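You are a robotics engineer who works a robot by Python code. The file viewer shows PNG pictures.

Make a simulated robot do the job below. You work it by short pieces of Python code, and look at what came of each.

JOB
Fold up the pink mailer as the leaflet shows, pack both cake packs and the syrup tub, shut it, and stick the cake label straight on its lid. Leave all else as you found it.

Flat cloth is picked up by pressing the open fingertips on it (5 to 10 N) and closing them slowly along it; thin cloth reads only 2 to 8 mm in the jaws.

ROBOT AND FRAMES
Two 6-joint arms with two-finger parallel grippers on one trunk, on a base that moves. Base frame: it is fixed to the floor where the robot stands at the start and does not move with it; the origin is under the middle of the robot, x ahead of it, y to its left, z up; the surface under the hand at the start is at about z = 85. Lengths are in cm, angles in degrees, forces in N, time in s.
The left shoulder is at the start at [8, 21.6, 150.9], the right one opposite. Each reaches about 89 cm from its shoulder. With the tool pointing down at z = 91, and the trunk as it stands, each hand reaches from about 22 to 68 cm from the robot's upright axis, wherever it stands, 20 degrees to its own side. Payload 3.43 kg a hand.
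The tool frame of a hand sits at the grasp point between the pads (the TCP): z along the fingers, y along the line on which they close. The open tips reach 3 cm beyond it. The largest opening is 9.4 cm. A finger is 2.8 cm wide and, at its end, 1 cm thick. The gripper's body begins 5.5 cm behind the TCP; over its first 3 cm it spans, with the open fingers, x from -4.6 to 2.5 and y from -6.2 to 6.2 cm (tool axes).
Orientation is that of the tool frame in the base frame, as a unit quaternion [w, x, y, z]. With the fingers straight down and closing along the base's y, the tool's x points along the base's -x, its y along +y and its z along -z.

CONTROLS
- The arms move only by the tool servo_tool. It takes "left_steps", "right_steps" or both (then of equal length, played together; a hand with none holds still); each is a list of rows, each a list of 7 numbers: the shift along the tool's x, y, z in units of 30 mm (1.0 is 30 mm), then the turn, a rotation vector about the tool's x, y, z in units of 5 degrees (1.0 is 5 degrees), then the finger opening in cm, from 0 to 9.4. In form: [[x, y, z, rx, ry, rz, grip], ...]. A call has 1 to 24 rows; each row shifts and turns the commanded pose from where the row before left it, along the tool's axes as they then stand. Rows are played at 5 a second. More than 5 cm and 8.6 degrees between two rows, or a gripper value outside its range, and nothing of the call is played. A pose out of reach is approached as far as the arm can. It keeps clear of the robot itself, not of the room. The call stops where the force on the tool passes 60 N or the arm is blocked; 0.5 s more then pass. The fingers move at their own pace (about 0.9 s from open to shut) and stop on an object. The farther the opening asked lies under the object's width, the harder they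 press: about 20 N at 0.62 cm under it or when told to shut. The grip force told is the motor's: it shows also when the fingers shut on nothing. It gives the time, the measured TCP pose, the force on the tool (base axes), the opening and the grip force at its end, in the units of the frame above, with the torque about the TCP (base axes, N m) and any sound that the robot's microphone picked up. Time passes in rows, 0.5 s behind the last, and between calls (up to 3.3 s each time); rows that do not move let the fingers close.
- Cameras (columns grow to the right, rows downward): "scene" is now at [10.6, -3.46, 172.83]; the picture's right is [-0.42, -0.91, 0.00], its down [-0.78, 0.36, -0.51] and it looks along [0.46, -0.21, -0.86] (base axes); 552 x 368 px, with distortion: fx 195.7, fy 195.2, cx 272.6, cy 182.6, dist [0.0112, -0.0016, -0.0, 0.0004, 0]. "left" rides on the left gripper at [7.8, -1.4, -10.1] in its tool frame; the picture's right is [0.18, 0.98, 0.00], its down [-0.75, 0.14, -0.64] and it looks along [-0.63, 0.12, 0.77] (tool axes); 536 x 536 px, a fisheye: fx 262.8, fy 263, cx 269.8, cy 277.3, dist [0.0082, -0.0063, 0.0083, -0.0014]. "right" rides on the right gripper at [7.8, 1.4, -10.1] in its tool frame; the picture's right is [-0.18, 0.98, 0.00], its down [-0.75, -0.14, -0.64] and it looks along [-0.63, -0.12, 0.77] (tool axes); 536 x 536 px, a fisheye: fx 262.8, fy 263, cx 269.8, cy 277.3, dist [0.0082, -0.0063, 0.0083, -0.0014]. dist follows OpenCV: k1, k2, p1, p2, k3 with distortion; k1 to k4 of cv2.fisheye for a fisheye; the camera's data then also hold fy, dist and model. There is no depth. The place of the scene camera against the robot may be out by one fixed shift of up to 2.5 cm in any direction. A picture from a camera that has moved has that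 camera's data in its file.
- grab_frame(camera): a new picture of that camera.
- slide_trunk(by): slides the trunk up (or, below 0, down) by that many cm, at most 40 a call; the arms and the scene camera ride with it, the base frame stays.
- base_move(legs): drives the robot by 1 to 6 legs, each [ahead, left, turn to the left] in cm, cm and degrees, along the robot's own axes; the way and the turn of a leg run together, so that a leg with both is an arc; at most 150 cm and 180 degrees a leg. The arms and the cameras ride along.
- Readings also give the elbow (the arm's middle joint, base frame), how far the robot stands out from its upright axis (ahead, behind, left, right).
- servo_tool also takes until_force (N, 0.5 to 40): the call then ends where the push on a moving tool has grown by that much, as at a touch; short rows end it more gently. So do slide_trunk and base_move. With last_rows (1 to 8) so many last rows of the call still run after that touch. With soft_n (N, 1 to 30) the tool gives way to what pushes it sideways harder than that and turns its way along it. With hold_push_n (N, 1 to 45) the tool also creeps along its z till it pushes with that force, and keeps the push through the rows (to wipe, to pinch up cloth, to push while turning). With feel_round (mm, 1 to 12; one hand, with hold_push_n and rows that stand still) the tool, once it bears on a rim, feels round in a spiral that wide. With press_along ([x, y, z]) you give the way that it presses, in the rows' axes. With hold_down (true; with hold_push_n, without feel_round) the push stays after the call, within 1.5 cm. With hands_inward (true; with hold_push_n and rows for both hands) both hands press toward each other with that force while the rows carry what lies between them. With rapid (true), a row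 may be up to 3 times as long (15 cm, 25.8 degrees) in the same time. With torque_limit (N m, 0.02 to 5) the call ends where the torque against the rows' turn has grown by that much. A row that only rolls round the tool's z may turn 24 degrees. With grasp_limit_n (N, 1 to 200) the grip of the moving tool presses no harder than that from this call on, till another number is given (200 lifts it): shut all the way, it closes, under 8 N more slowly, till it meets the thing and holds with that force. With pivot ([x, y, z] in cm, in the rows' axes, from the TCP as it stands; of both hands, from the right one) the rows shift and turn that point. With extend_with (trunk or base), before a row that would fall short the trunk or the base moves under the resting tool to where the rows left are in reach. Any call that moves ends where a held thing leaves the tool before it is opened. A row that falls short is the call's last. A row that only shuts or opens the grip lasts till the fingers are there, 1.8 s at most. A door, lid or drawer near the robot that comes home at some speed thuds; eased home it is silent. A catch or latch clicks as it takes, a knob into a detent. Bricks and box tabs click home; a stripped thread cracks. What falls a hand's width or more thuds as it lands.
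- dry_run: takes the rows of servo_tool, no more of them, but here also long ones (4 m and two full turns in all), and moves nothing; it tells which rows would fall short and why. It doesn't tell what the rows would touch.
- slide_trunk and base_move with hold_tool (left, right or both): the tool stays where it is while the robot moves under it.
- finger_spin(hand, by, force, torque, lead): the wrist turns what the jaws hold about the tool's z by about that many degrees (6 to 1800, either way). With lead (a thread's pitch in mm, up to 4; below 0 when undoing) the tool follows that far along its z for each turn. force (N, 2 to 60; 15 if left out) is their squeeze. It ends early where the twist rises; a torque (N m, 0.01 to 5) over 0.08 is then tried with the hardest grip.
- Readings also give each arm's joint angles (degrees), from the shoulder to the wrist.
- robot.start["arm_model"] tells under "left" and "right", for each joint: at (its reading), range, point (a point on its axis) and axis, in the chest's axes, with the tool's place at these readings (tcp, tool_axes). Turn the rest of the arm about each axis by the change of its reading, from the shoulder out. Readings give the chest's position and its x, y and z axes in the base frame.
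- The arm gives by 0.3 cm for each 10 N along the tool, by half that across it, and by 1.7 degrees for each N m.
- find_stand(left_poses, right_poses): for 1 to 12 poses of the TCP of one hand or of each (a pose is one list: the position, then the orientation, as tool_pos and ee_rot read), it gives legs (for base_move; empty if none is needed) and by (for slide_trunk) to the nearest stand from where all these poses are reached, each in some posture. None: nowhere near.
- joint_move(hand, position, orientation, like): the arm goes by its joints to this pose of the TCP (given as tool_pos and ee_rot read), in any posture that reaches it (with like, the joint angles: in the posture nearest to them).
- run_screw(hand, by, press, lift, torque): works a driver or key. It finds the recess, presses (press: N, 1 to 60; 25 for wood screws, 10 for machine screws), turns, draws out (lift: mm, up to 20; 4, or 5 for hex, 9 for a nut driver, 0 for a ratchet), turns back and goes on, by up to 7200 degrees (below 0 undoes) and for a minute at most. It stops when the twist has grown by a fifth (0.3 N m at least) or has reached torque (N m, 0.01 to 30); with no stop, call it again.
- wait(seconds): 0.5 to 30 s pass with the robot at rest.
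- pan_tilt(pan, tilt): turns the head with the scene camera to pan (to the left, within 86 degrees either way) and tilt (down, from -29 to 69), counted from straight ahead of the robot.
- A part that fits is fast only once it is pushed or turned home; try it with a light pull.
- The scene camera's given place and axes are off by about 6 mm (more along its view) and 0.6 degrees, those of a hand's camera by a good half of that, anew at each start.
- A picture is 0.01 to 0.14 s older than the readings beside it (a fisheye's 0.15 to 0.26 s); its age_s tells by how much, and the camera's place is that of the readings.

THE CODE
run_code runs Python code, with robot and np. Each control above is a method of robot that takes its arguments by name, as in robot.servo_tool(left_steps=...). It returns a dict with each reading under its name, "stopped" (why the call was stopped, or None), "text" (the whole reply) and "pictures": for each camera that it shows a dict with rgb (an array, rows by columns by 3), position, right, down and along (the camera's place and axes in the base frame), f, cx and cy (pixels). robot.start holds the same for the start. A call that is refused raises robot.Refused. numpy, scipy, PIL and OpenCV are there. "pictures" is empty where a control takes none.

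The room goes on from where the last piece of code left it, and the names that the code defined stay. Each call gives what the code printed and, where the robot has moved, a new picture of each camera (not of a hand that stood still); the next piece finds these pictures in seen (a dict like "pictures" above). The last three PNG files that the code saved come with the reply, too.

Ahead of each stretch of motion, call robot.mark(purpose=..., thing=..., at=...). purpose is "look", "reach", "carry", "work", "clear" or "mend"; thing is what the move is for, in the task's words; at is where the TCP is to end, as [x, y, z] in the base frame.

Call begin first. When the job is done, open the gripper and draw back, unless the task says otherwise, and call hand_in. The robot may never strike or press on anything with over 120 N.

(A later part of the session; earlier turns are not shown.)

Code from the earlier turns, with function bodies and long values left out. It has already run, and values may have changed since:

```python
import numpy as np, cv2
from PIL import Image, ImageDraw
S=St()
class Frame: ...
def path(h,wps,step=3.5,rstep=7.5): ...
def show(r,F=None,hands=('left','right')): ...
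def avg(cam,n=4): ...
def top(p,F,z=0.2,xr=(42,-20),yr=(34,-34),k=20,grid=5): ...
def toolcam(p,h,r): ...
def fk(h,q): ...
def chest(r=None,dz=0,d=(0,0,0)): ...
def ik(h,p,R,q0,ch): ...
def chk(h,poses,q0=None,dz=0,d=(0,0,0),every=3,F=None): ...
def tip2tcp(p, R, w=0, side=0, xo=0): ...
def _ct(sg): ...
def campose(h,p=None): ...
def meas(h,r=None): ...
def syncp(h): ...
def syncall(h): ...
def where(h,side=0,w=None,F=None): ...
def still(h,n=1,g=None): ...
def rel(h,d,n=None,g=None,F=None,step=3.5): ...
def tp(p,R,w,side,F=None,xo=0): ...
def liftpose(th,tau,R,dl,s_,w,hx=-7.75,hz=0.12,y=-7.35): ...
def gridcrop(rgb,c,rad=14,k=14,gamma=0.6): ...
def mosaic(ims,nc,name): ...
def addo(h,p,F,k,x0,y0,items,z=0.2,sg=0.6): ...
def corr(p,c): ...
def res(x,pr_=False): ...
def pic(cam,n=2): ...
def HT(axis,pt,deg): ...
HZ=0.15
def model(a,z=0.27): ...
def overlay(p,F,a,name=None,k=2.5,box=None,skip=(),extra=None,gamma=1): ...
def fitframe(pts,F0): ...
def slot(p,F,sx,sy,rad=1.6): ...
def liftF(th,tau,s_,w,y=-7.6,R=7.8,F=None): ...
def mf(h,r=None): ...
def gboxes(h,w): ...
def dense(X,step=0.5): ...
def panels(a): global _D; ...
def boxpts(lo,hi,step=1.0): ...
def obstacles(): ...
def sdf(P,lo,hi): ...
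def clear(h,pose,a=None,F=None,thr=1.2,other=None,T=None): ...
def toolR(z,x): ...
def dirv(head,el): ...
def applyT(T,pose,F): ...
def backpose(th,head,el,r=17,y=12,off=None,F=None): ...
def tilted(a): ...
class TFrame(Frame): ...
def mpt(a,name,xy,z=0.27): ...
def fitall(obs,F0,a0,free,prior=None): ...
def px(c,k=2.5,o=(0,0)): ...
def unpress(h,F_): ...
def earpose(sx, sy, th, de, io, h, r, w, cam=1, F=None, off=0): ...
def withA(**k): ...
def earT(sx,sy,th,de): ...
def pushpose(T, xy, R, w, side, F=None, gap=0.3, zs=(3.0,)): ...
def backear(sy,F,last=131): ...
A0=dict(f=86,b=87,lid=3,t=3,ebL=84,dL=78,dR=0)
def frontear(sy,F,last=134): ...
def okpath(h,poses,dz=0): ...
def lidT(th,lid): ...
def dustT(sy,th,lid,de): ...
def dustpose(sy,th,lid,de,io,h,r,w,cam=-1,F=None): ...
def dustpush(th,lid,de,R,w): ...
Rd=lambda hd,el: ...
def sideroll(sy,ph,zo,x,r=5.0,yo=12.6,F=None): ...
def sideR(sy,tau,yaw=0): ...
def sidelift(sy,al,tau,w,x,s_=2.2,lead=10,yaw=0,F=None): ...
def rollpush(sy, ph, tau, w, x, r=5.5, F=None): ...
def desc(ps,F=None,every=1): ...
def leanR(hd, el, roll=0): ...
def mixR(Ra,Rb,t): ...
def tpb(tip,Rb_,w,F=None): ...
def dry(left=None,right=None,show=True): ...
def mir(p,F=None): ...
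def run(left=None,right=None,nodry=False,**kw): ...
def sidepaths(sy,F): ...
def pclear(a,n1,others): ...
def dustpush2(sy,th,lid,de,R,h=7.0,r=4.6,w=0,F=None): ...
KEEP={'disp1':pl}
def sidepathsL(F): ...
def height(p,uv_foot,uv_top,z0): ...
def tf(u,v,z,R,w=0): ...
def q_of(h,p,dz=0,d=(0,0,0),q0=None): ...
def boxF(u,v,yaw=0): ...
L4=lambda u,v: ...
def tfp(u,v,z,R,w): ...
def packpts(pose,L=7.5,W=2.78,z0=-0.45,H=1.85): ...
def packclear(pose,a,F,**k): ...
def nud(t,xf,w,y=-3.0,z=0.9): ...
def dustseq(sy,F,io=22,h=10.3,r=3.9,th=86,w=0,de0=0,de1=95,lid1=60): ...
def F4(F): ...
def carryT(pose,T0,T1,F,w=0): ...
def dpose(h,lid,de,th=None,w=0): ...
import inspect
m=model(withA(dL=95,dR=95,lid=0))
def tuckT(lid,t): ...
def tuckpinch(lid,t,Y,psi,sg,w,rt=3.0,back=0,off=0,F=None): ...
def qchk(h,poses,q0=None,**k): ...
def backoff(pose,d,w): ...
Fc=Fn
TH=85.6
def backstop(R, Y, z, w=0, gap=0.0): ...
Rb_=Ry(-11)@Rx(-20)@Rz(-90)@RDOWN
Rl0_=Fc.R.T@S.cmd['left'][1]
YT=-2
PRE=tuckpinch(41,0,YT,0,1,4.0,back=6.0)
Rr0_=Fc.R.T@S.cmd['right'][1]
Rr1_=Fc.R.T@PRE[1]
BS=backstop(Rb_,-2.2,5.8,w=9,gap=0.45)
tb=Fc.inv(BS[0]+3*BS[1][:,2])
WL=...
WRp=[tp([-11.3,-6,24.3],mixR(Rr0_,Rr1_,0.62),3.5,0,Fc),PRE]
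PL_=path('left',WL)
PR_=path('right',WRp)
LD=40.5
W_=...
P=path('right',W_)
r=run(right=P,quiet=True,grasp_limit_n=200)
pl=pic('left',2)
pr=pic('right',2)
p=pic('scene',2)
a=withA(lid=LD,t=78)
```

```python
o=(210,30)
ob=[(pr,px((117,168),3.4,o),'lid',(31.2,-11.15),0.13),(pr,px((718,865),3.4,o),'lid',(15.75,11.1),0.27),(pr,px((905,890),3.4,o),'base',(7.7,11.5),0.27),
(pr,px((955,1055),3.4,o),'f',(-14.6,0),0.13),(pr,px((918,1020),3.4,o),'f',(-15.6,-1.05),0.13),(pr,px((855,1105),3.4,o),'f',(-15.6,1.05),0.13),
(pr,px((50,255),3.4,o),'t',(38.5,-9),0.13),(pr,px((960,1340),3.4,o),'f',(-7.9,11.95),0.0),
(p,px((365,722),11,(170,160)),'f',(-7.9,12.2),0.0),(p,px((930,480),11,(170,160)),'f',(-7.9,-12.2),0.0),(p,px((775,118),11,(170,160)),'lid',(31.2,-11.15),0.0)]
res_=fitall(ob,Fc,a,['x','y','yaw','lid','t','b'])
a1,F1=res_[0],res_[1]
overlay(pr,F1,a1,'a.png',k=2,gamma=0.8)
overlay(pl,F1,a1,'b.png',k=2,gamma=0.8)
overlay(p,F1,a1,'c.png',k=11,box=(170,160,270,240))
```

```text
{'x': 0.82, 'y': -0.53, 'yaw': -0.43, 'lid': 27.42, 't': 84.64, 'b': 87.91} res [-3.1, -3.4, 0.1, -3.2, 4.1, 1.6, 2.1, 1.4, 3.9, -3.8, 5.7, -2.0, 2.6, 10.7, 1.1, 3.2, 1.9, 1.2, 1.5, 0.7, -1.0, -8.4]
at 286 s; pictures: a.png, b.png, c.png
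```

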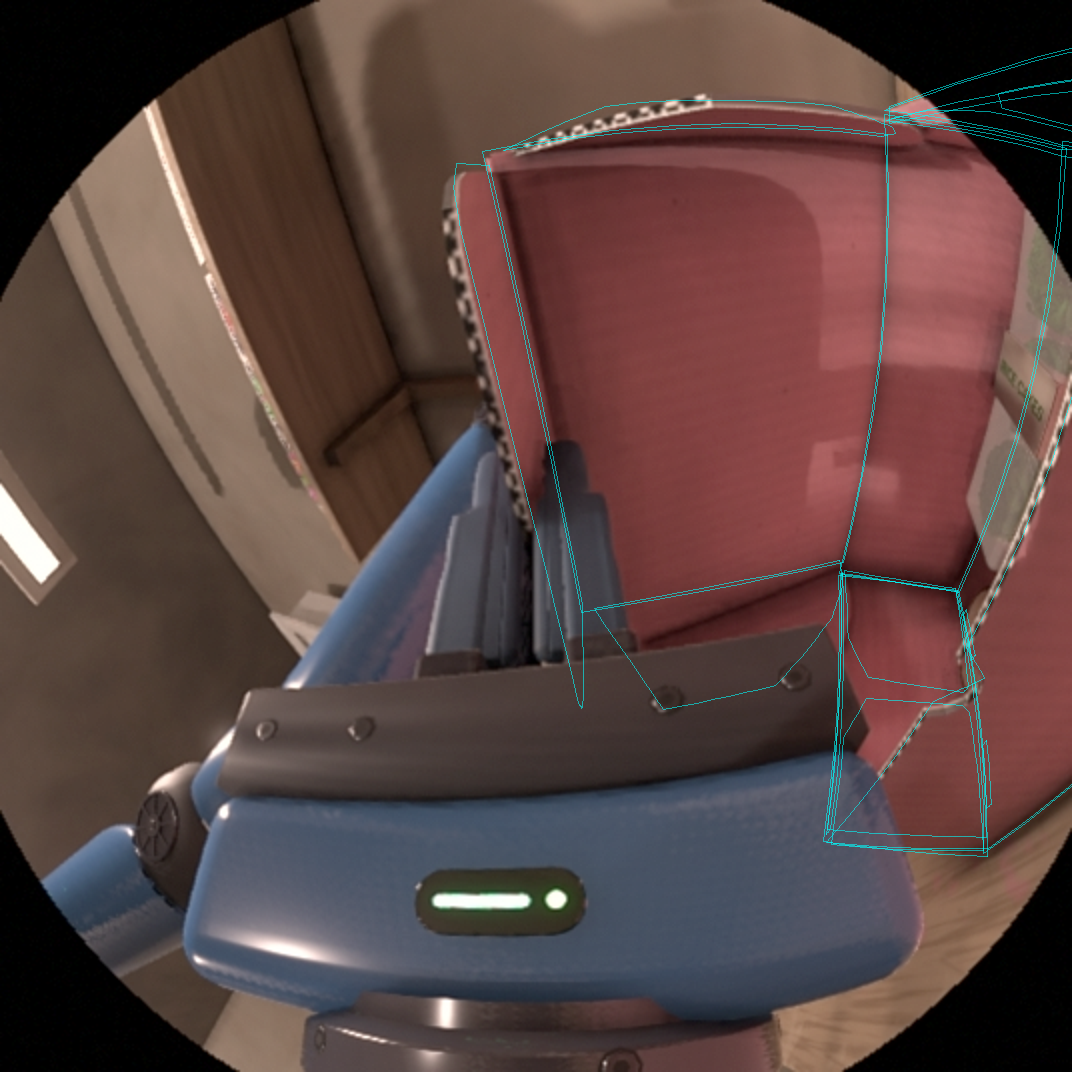

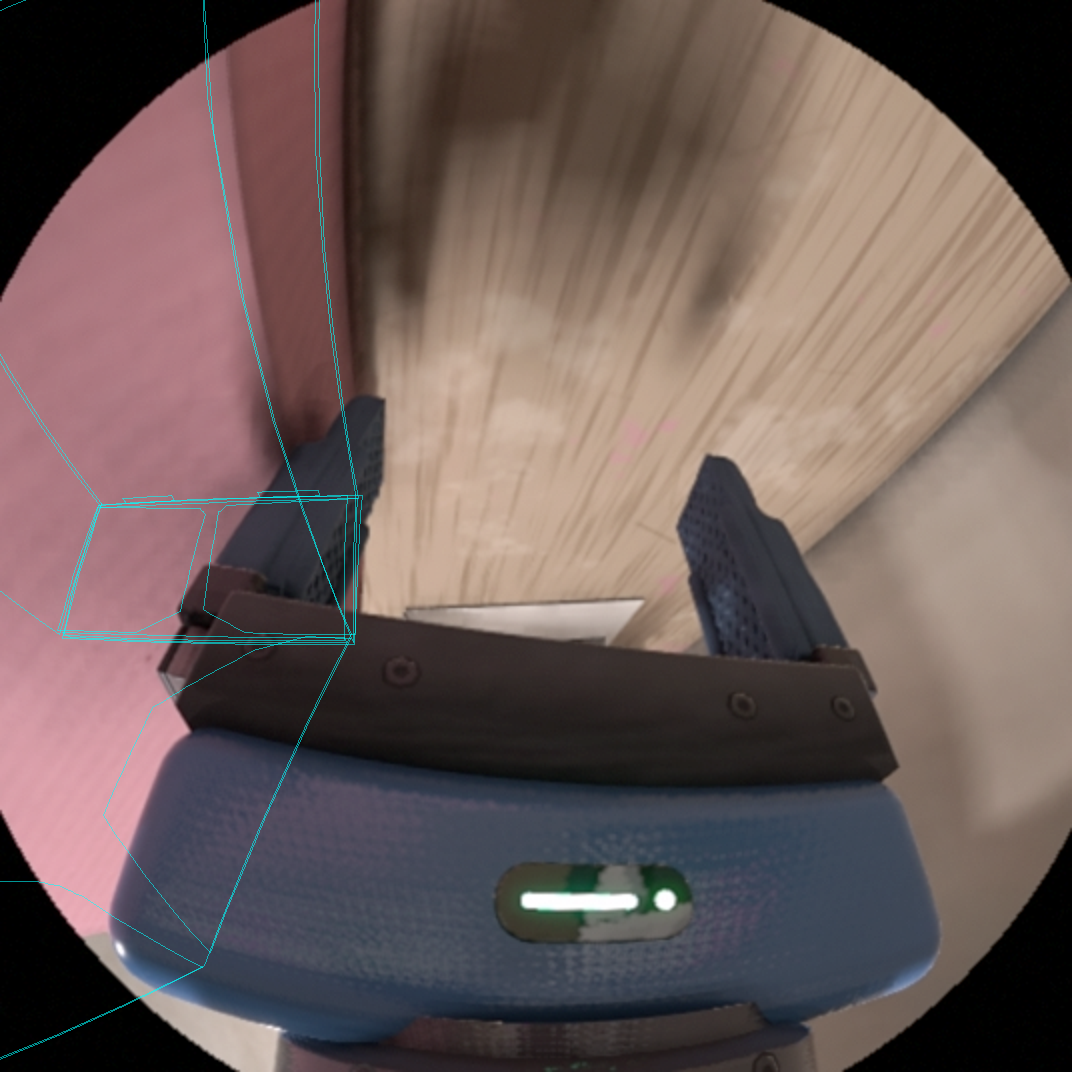

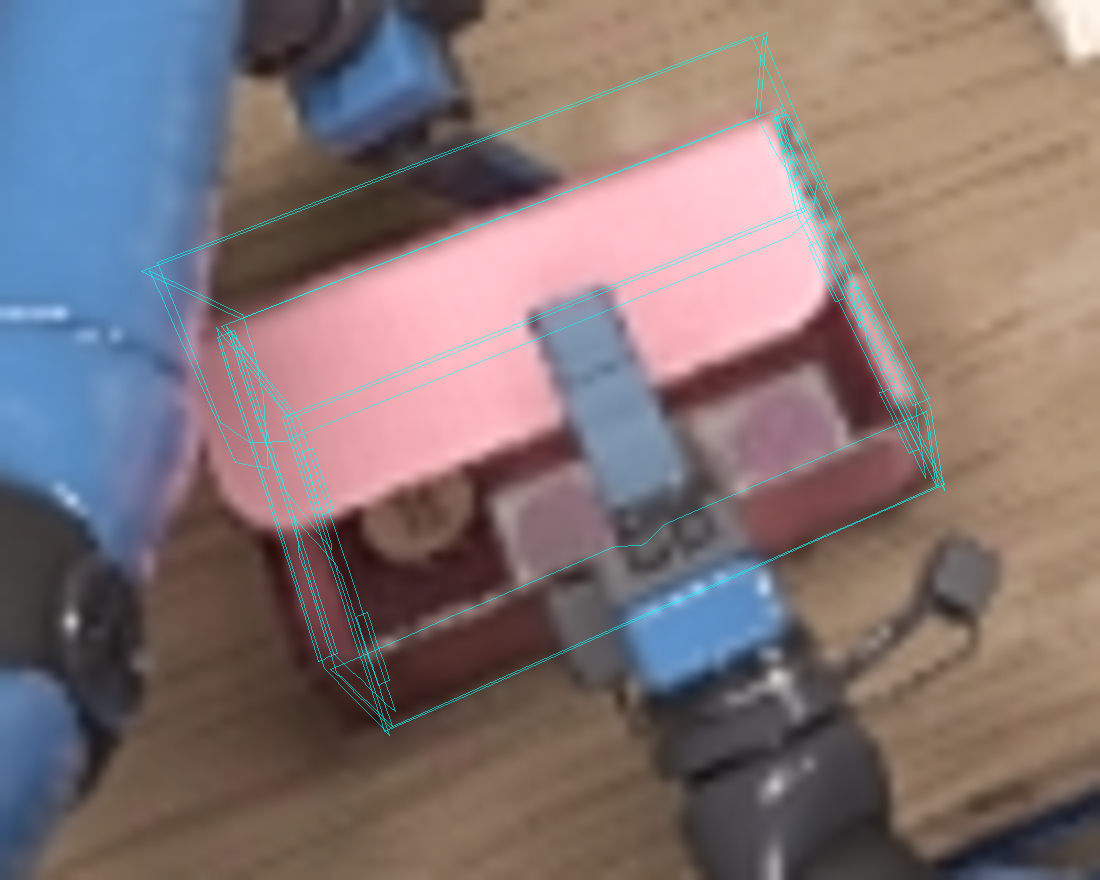

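```python
F2=Frame(Fc.P([0.9,0,0]),Fc.deg-0.5)
def strad(lid,t,r,e,w,gap=0.0,Y=None,F=None,th=None):
    # lower fingertip's end face on the tuck flap's outer face at r from the crease
    T=lidT(TH if th is None else th,lid)@HT([0,-1,0],[31.2,0,HZ],t);n=-T[:3,2]
    er=np.radians(e);z=np.array([np.cos(er),0,-np.sin(er)]);y=np.array([np.sin(er),0,np.cos(er)])
    x=np.array([0,-1.,0]);R=np.column_stack([x,np.cross(z,x),z])
    c=T[:3,:3]@np.array([31.2+r,YT if Y is None else Y,0.0])+T[:3,3]+n*(gap+0.5*abs(y@n))
    return (F or Fc).pose(c+y*(w/2+0.5)-3*z,R)+(w,)
W_=[tuckpinch(LD,72,YT,0,1,2.2,back=0.4)+(1,),tuckpinch(LD,62,YT,0,1,3.6,back=2.5),tuckpinch(LD,50,YT,0,1,5,back=5.0),strad(41,50,8.6,24,6.3,gap=1.4,F=F2),strad(41,50,5.9,48,6.3,gap=1.8,F=F2)]
P=path('right',W_);print(len(P));desc(P,every=2)
chk('right',P,every=3)
for i,p_ in enumerate(P):
    c=clear('right',p_,withA(lid=41,t=47),F2,1.3)
    if c: print(i,c)
print(dry(None,P,show=False)[:500])
```

```text
12
0 tip [-4.  -2.  19.5] z [0.95 0.   0.31] x [ 0. -1.  0.] w 2.2
2 tip [-6.2 -2.  19.8] z [ 0.99 -0.    0.14] x [ 0. -1.  0.] w 3.6
4 tip [-8.7 -2.  21.1] z [ 1.   -0.   -0.07] x [-0. -1.  0.] w 5
6 tip [-7.5 -2.  24.6] z [ 0.95 -0.01 -0.3 ] x [-0.01 -1.   -0.  ] w 6.3
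8 tip [-5.9 -1.9 26.1] z [ 0.87 -0.01 -0.5 ] x [-0.01 -1.   -0.  ] w 6.3
10 tip [-3.9 -2.  25.7] z [ 0.74 -0.01 -0.67] x [-0.01 -1.   -0.  ] w 6.3
11 tip [-3.  -2.  25.6] z [ 0.67 -0.01 -0.74] x [-0.01 -1.   -0.  ] w 6.3
0 [ -46.   -9.   81. -127.  -56.   37.] e0.00 mg37 dq7 elb [-47. -22.  25.] wr [-26.  -2.  12.] 
3 [-54. -17. 102. -97. -52.   8.] e0.00 mg45 dq12 elb [-50. -27.  26.] wr [-31.  -2.  20.] 
6 [-52. -16. 123. -58. -60. -32.] e0.00 mg24 dq14 elb [-50. -26.  26.] wr [-30.  -2.  32.] 
9 [-43.  -5. 128. -33. -79. -56.] e0.00 mg19 dq7 elb [-45. -21.  25.] wr [-24.  -2.  40.] 
11 [-37.   4. 125. -23. -93. -63.] e0.00 mg22 dq7 elb [-41. -17.  26.] wr [-19.  -2.  43.] 
0 ['t:f- -0.5']
1 ['t:f- -0.4']
2 ['t:f- 0.0']
6 ['t:f+ 1.1']
9 ['t:f+ 1.1']
10 ['t:f+ 1.3']
every row is in reach
at 286 s; pictures: scene
```

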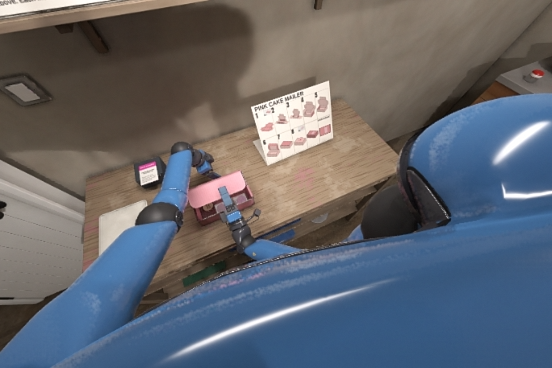

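```python
W_=[tuckpinch(LD,71,YT,0,1,3.0)+(1,),tuckpinch(LD,64,YT,0,1,3.0)+(1,),tuckpinch(LD,58,YT,0,1,4,back=0.6)+(1,),tuckpinch(LD,49,YT,0,1,5.2,back=5.2)+(2,),strad(41,50,8.8,24,6.3,gap=1.6,F=F2),strad(41,50,5.9,48,6.3,gap=1.9,F=F2)]
P=path('right',W_);print(len(P))
robot.mark(purpose='reach',thing='pink mailer tuck flap (outer face)',at=[float(x) for x in P[-1][0]])
r=run(right=P,quiet=True)
print(r['text'][:620])
pl=pic('left',2);pr=pic('right',2);p=pic('scene',2)
a=withA(lid=41,t=50)
overlay(pl,F2,a,'a.png',k=2,gamma=0.8)
overlay(pr,F2,a,'b.png',k=4,box=(160,20,460,330),gamma=0.8)
overlay(p,F2,a,'c.png',k=11,box=(170,160,270,240))
```

```text
12
time: 288.6
left_tool_pos: [50.37, -59.07, 94.44]
left_ee_rot: [0.171, 0.825, 0.53, -0.094]
left_ft_force: [0.4, -0.1, 0.7]
left_moment: [-0.02, 0.0, -0.01]
left_width: 9.0
left_gripper_force: 0.0
left_joint angles: [-14.4, 43.9, 0.0, 35.1, 18.1, -64.3, -81.6]
left_elbow: [25.8, -32.07, 123.21]
right_tool_pos: [31.29, -52.03, 113.21]
right_ee_rot: [0.199, -0.516, 0.779, -0.294]
right_ft_force: [-0.2, 0.3, -1.5]
right_moment: [-0.01, -0.02, 0.02]
right_width: 6.3
right_gripper_force: 0.1
right_joint angles: [-36.9, 4.4, 0.0, 125.9, -22.4, -93.9, -63.6]
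right_elbow: [-7.49, -52.63, 111.27]
right joints allow a turn
at 289 s; pictures: scene, right, a.png, b.png, c.png
```

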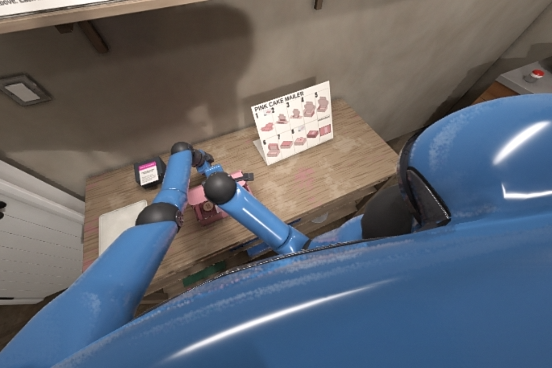

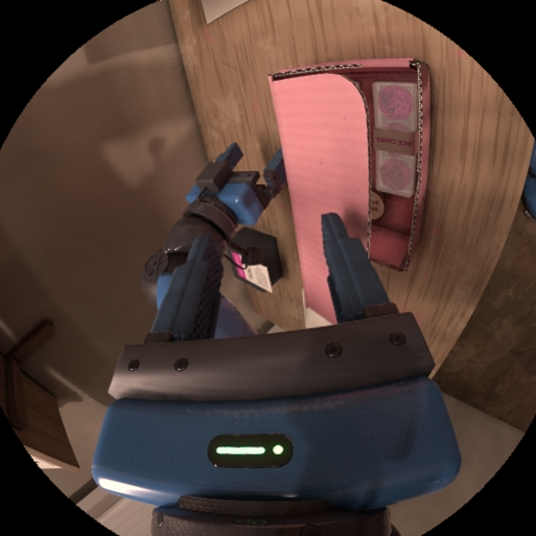

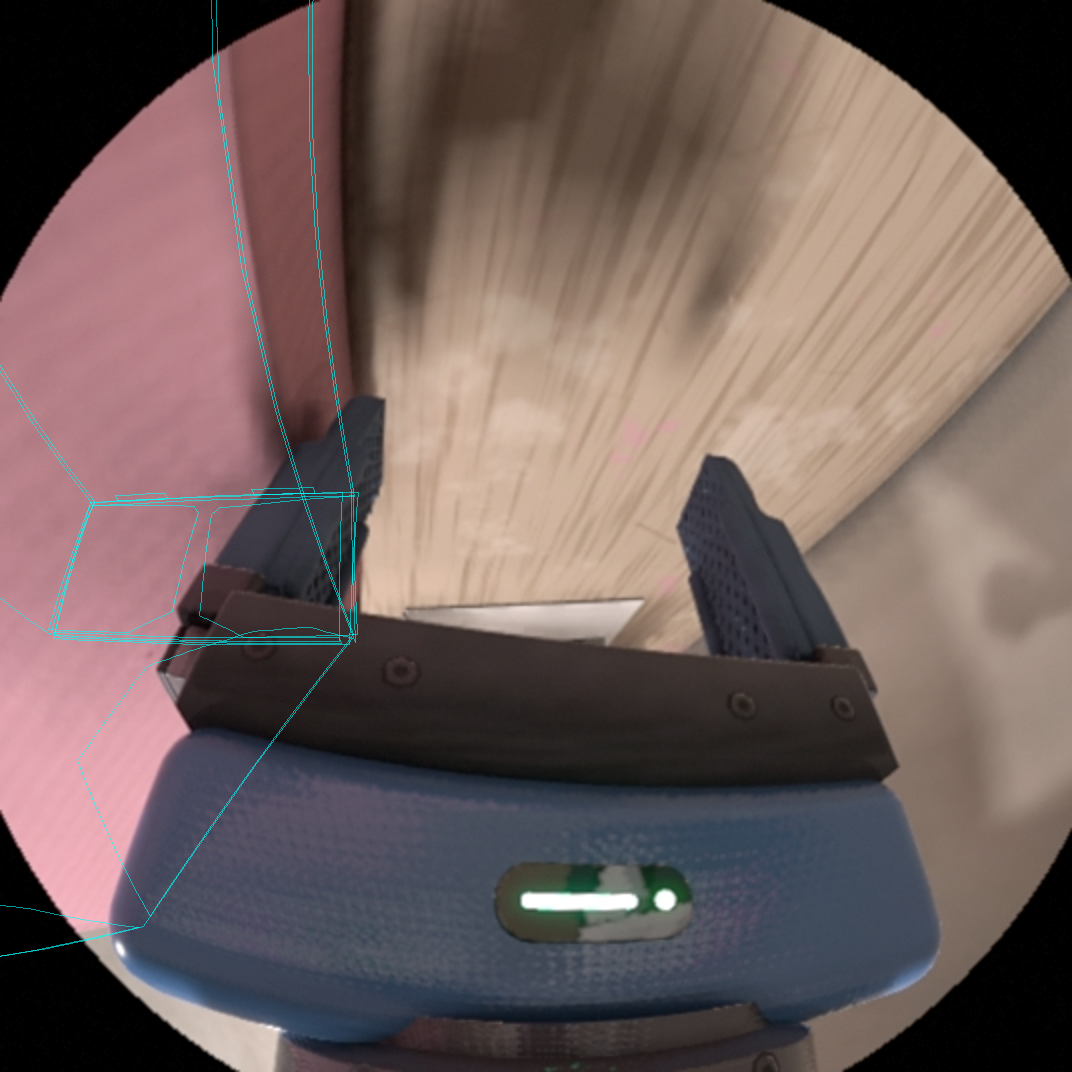

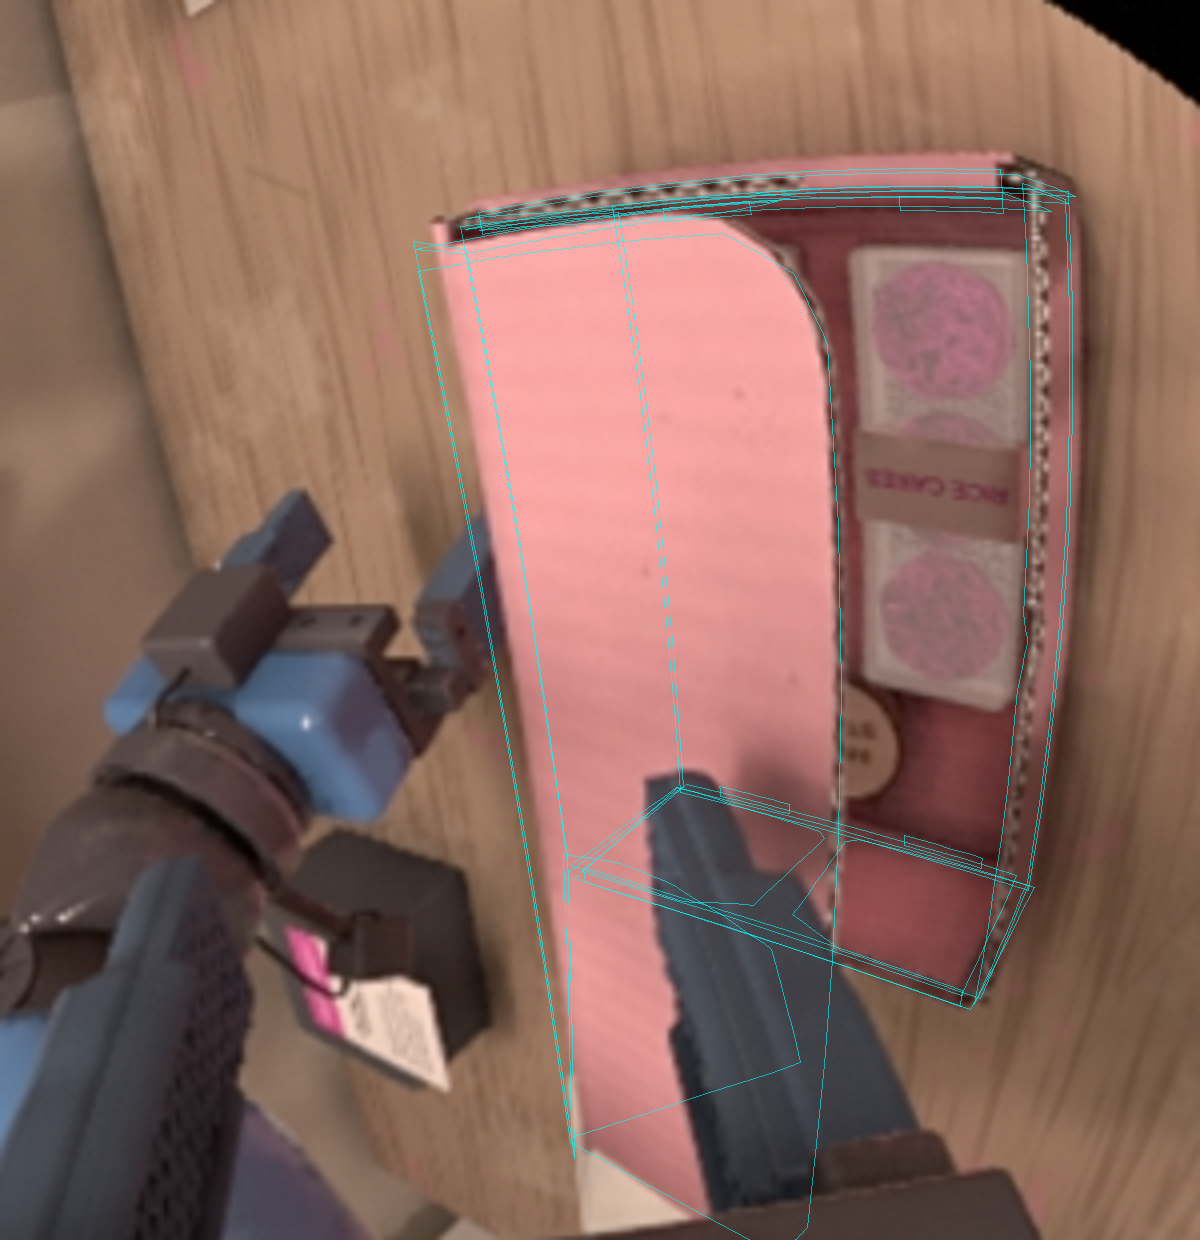

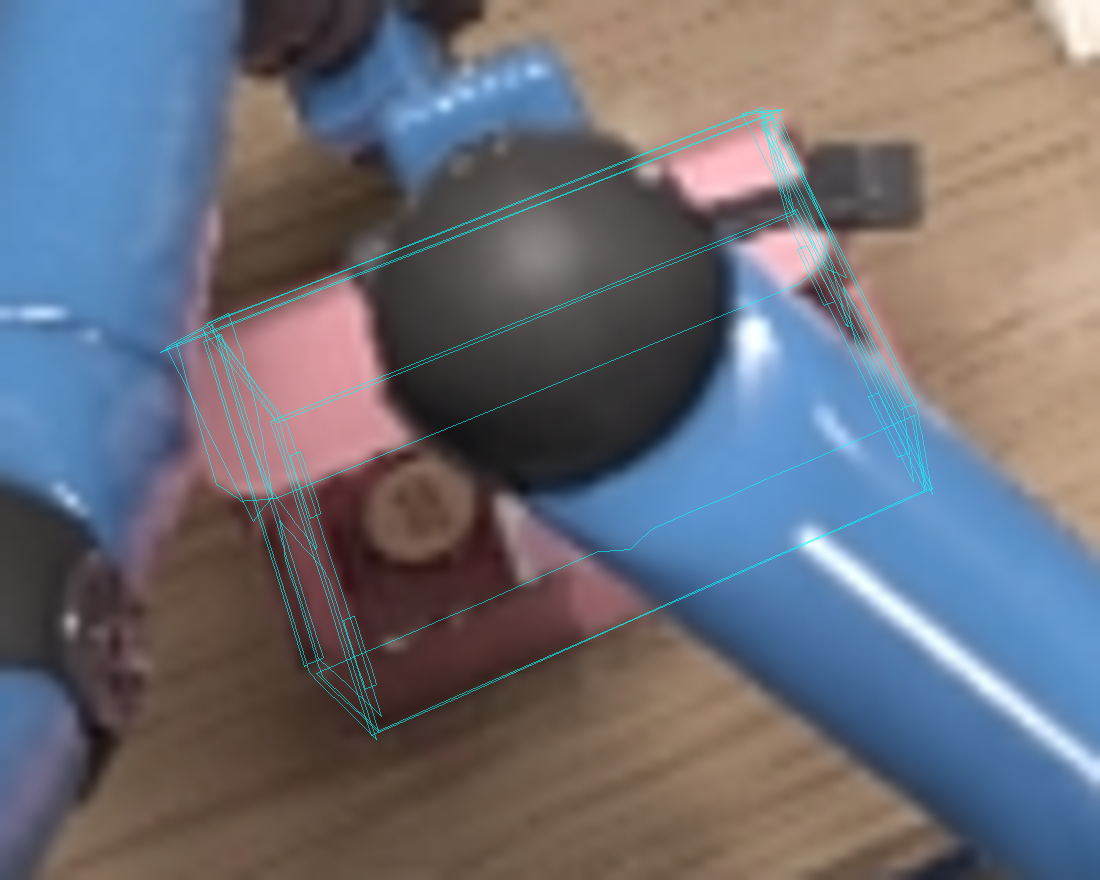

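```python
KEEP['st0']=pr
o=(160,20)
ob=[(pr,px((438,222),4,o),'lid',(31.2,-11.15),0.05),(pr,px((580,1145),4,o),'lid',(31.2,11.15),0.05),
(pr,px((1037,178),4,o),'f',(-15.6,-11.95),0.13),(pr,px((982,1000),4,o),'f',(-15.6,11.95),0.13),(pr,px((1078,190),4,o),'f',(-7.85,-11.95),0.0),(pr,px((1037,882),4,o),'f',(-7.85,11.95),0.0),
(pr,px((800,180),4,o),'dR',(28.1,-18.05),0.13),(pr,px((828,345),4,o),'t',(38.5,-9),0.13),(p,px((245,497),11,(170,160)),'t',(38.2,10),0.13)]
res_=fitall(ob,F2,a,['x','y','yaw','lid','t','f','dR'])
a1,F1=res_[0],res_[1]
overlay(pr,F1,a1,'b.png',k=4,box=(230,40,460,330),gamma=0.8)
overlay(pl,F1,a1,'a.png',k=2,gamma=0.8)
```

```text
{'x': -0.03, 'y': -0.26, 'yaw': -0.63, 'lid': 43.01, 't': 38.96, 'f': 86.36, 'dR': 87.08} res [-0.2, 0.3, 0.7, 1.3, 0.4, -0.3, -0.7, 0.3, 0.3, 1.3, -1.3, -0.4, 0.1, -0.0, -0.1, -1.2, -0.5, -0.2]
at 289 s; pictures: b.png, a.png
```

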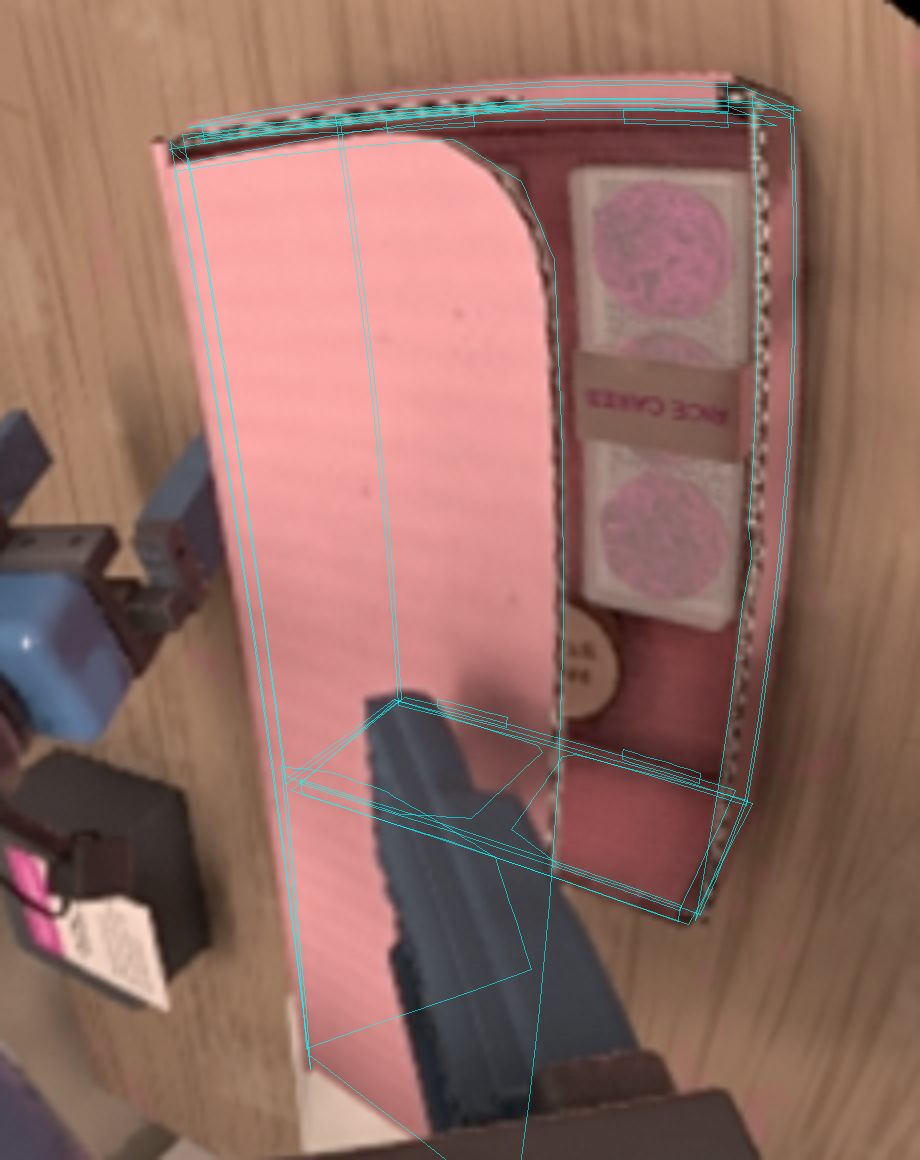

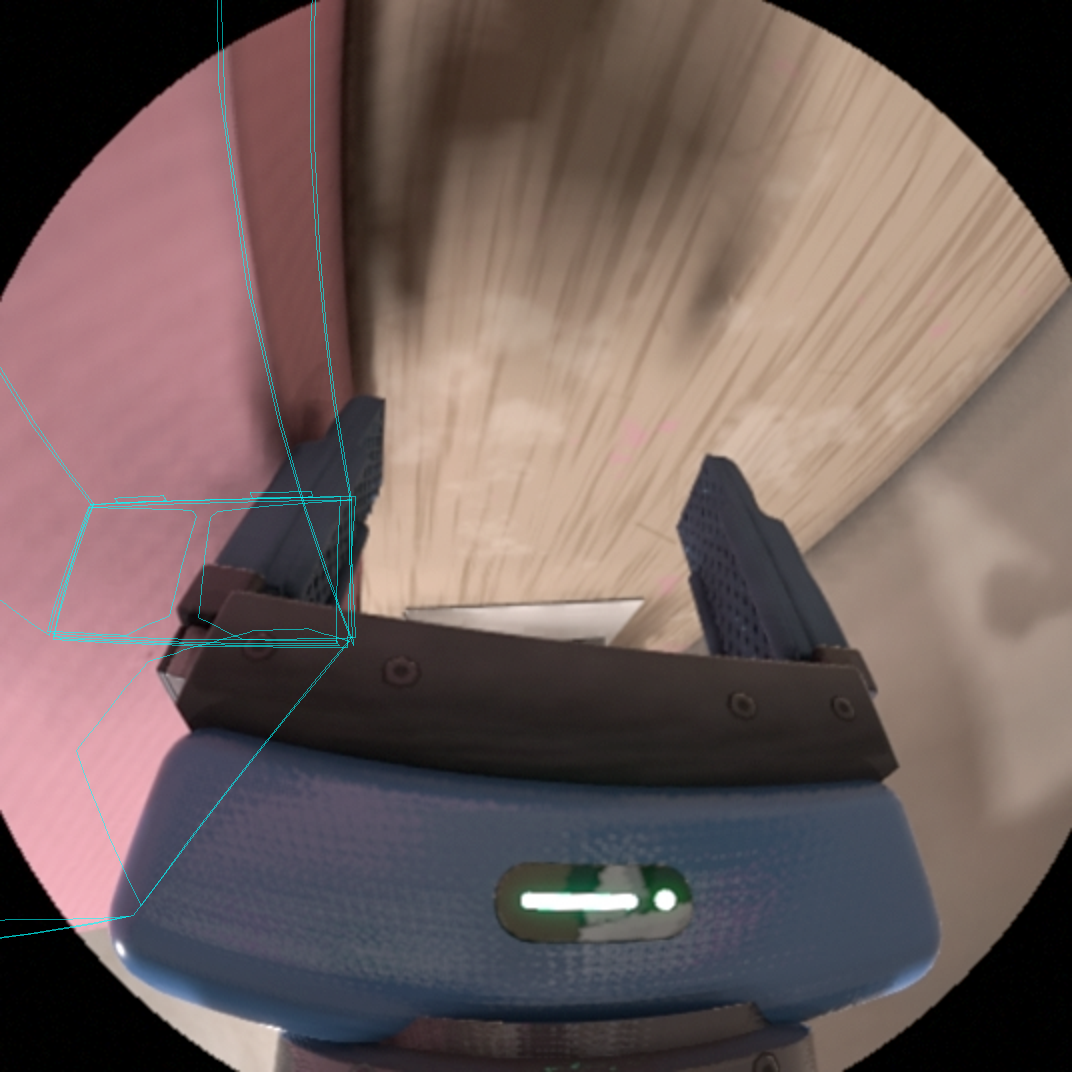

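```python
Fc=F1;S.F=Fc;A0['f']=86.4;A0['lid']=43;A0['t']=39
WS_=6.3
K_=[(43,39,50),(45.5,44.5,52.5),(48,50,55),(50.5,56,57.5),(53,62,60),(55,68.5,62.5),(57,75,65),(58.5,82,67),(60,89,68.5),(61,96,69.5),(62,102,70),(63,107,70)]
P=[strad(l,t,5.4,e,WS_) for l,t,e in K_]
def upgap(pose,lid,F=None):
    F=F or Fc;T=lidT(TH,lid);n=-T[:3,2];R=F.R.T@pose[1];c=F.inv(pose[0])
    y=R[:,1]*np.sign(R[2,1]+R[0,1]);Q=np.array([c+3*R[:,2]+y*(pose[2]/2+k) for k in (0,1)])
    Ql=(Q-T[:3,3])@T[:3,:3]
    return (-Ql[:,2]).min().round(2),(Ql[0,0]-15.7).round(1)
for (l,t,e),p_ in zip(K_,P):
    print(l,t,'upper gap,s',upgap(p_,l),'flap tip',mpt(withA(lid=l,t=t),'t',(38.5,0),0).round(1),[c for c in clear('right',p_,withA(lid=l,t=t),Fc,1.0,other=('left',)+tuple(BS))] if False else clear('right',p_,withA(lid=l,t=t),Fc,1.0))
chk('right',P,every=3)
print(dry(None,P,show=False)[:300])
```

```text
43 39 upper gap,s (np.float64(3.67), np.float64(20.2)) flap tip [-8.4  0.  21.9] ['t:f+ 0.1']
45.5 44.5 upper gap,s (np.float64(3.2), np.float64(19.3)) flap tip [-9.1  0.  20.4] ['t:f+ 0.1']
48 50 upper gap,s (np.float64(2.7), np.float64(18.3)) flap tip [-9.6  0.  18.9] ['t:f+ 0.1']
50.5 56 upper gap,s (np.float64(2.16), np.float64(17.2)) flap tip [-9.9  0.  17.4] ['t:f+ 0.0']
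53 62 upper gap,s (np.float64(1.64), np.float64(16.1)) flap tip [-10.1   0.   15.8] ['t:f+ 0.0']
55 68.5 upper gap,s (np.float64(1.14), np.float64(15.0)) flap tip [-10.    0.   14.4] ['t:f+ 0.0']
57 75 upper gap,s (np.float64(0.73), np.float64(14.0)) flap tip [-9.8 -0.  13.1] ['lid:f- 0.7', 't:f+ 0.0']
58.5 82 upper gap,s (np.float64(0.37), np.float64(13.1)) flap tip [-9.3  0.  12. ] ['lid:f- 0.4', 't:f+ 0.0']
60 89 upper gap,s (np.float64(0.09), np.float64(12.2)) flap tip [-8.7  0.  10.9] ['lid:f- 0.2', 't:f+ 0.0']
61 96 upper gap,s (np.float64(-0.08), np.float64(11.4)) flap tip [-8.  -0.  10.1] ['lid:f- -0.0', 't:f+ 0.0']
62 102 upper gap,s (np.float64(-0.15), np.float64(10.7)) flap tip [-7.4  0.   9.5] ['lid:f- 0.0', 't:f+ 0.0']
63 107 upper gap,s (np.float64(-0.16), np.float64(10.2)) flap tip [-6.8  0.   9.1] ['lid:f- 0.0', 't:f+ 0.0']
0 [-36.   4. 123. -22. -93. -63.] e0.00 mg22 dq2 elb [-41. -18.  26.] wr [-19.  -2.  42.] 
3 [-35.   3. 119. -18. -95. -62.] e0.00 mg20 dq2 elb [-41. -18.  26.] wr [-18.  -2.  40.] 
6 [-32.   5. 112. -13. -96. -62.] e0.00 mg19 dq2 elb [-40. -18.  26.] wr [-15.  -2.  37.] 
9 [-30.   8. 105. -10. -95. -63.] e0.00 mg20 dq2 elb [-39. -17.  26.] wr [-12.  -2.  35.] 
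11 [-30.   8. 103. -10. -93. -63.] e0.00 mg22 dq1 elb [-38. -17.  26.] wr [-11.  -2.  34.] 
every row is in reach
at 289 s; pictures: scene
```

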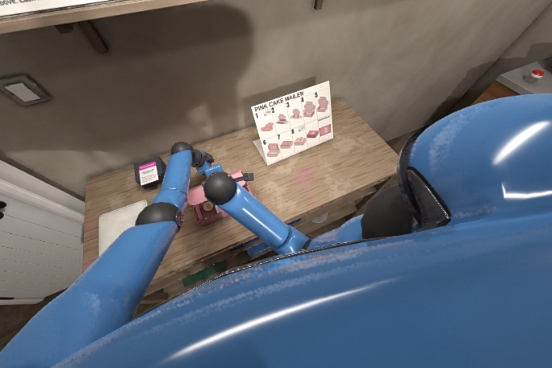

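```python
K_=[(43,39,50),(45.5,44.5,52.5),(48,50,55),(50.5,56,57.5),(53,62,60),(55,68.5,62.5),(57,75,65),(58.5,82,66.5),(60,89,67.5),(61,96,68),(62,102,68),(63,107,68)]
P=[strad(l,t,5.4,e,WS_) for l,t,e in K_]
robot.mark(purpose='work',thing='pink mailer tuck flap (turn under the lid)',at=[float(x) for x in P[-1][0]])
r=run(right=P,quiet=True)
print(r['text'][:620])
pl=pic('left',2);pr=pic('right',2);p=pic('scene',2)
a=withA(lid=63,t=107)
overlay(pl,Fc,a,'a.png',k=2,gamma=0.8)
overlay(pr,Fc,a,'b.png',k=3,box=(100,0,500,380),gamma=0.8)
overlay(p,Fc,a,'c.png',k=11,box=(170,160,270,240))
```

```text
time: 291.4
left_tool_pos: [50.15, -58.98, 94.59]
left_ee_rot: [0.173, 0.825, 0.53, -0.093]
left_ft_force: [2.6, -1.7, 1.1]
left_moment: [0.0, 0.03, -0.05]
left_width: 8.92
left_gripper_force: 0.1
left_joint angles: [-14.4, 44.0, 0.0, 34.9, 18.1, -64.3, -81.6]
left_elbow: [25.8, -32.07, 123.21]
right_tool_pos: [32.46, -52.69, 100.48]
right_ee_rot: [0.102, -0.537, 0.823, -0.152]
right_ft_force: [-3.2, 2.4, 2.9]
right_moment: [0.08, 0.17, 0.01]
right_width: 6.35
right_gripper_force: 1.4
right_joint angles: [-30.5, 7.9, 0.0, 103.9, -10.1, -93.2, -62.4]
right_elbow: [-4.7, -53.06, 111.3]
right joints allow a turn abo
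at 291 s; pictures: scene, right, a.png, b.png, c.png
```

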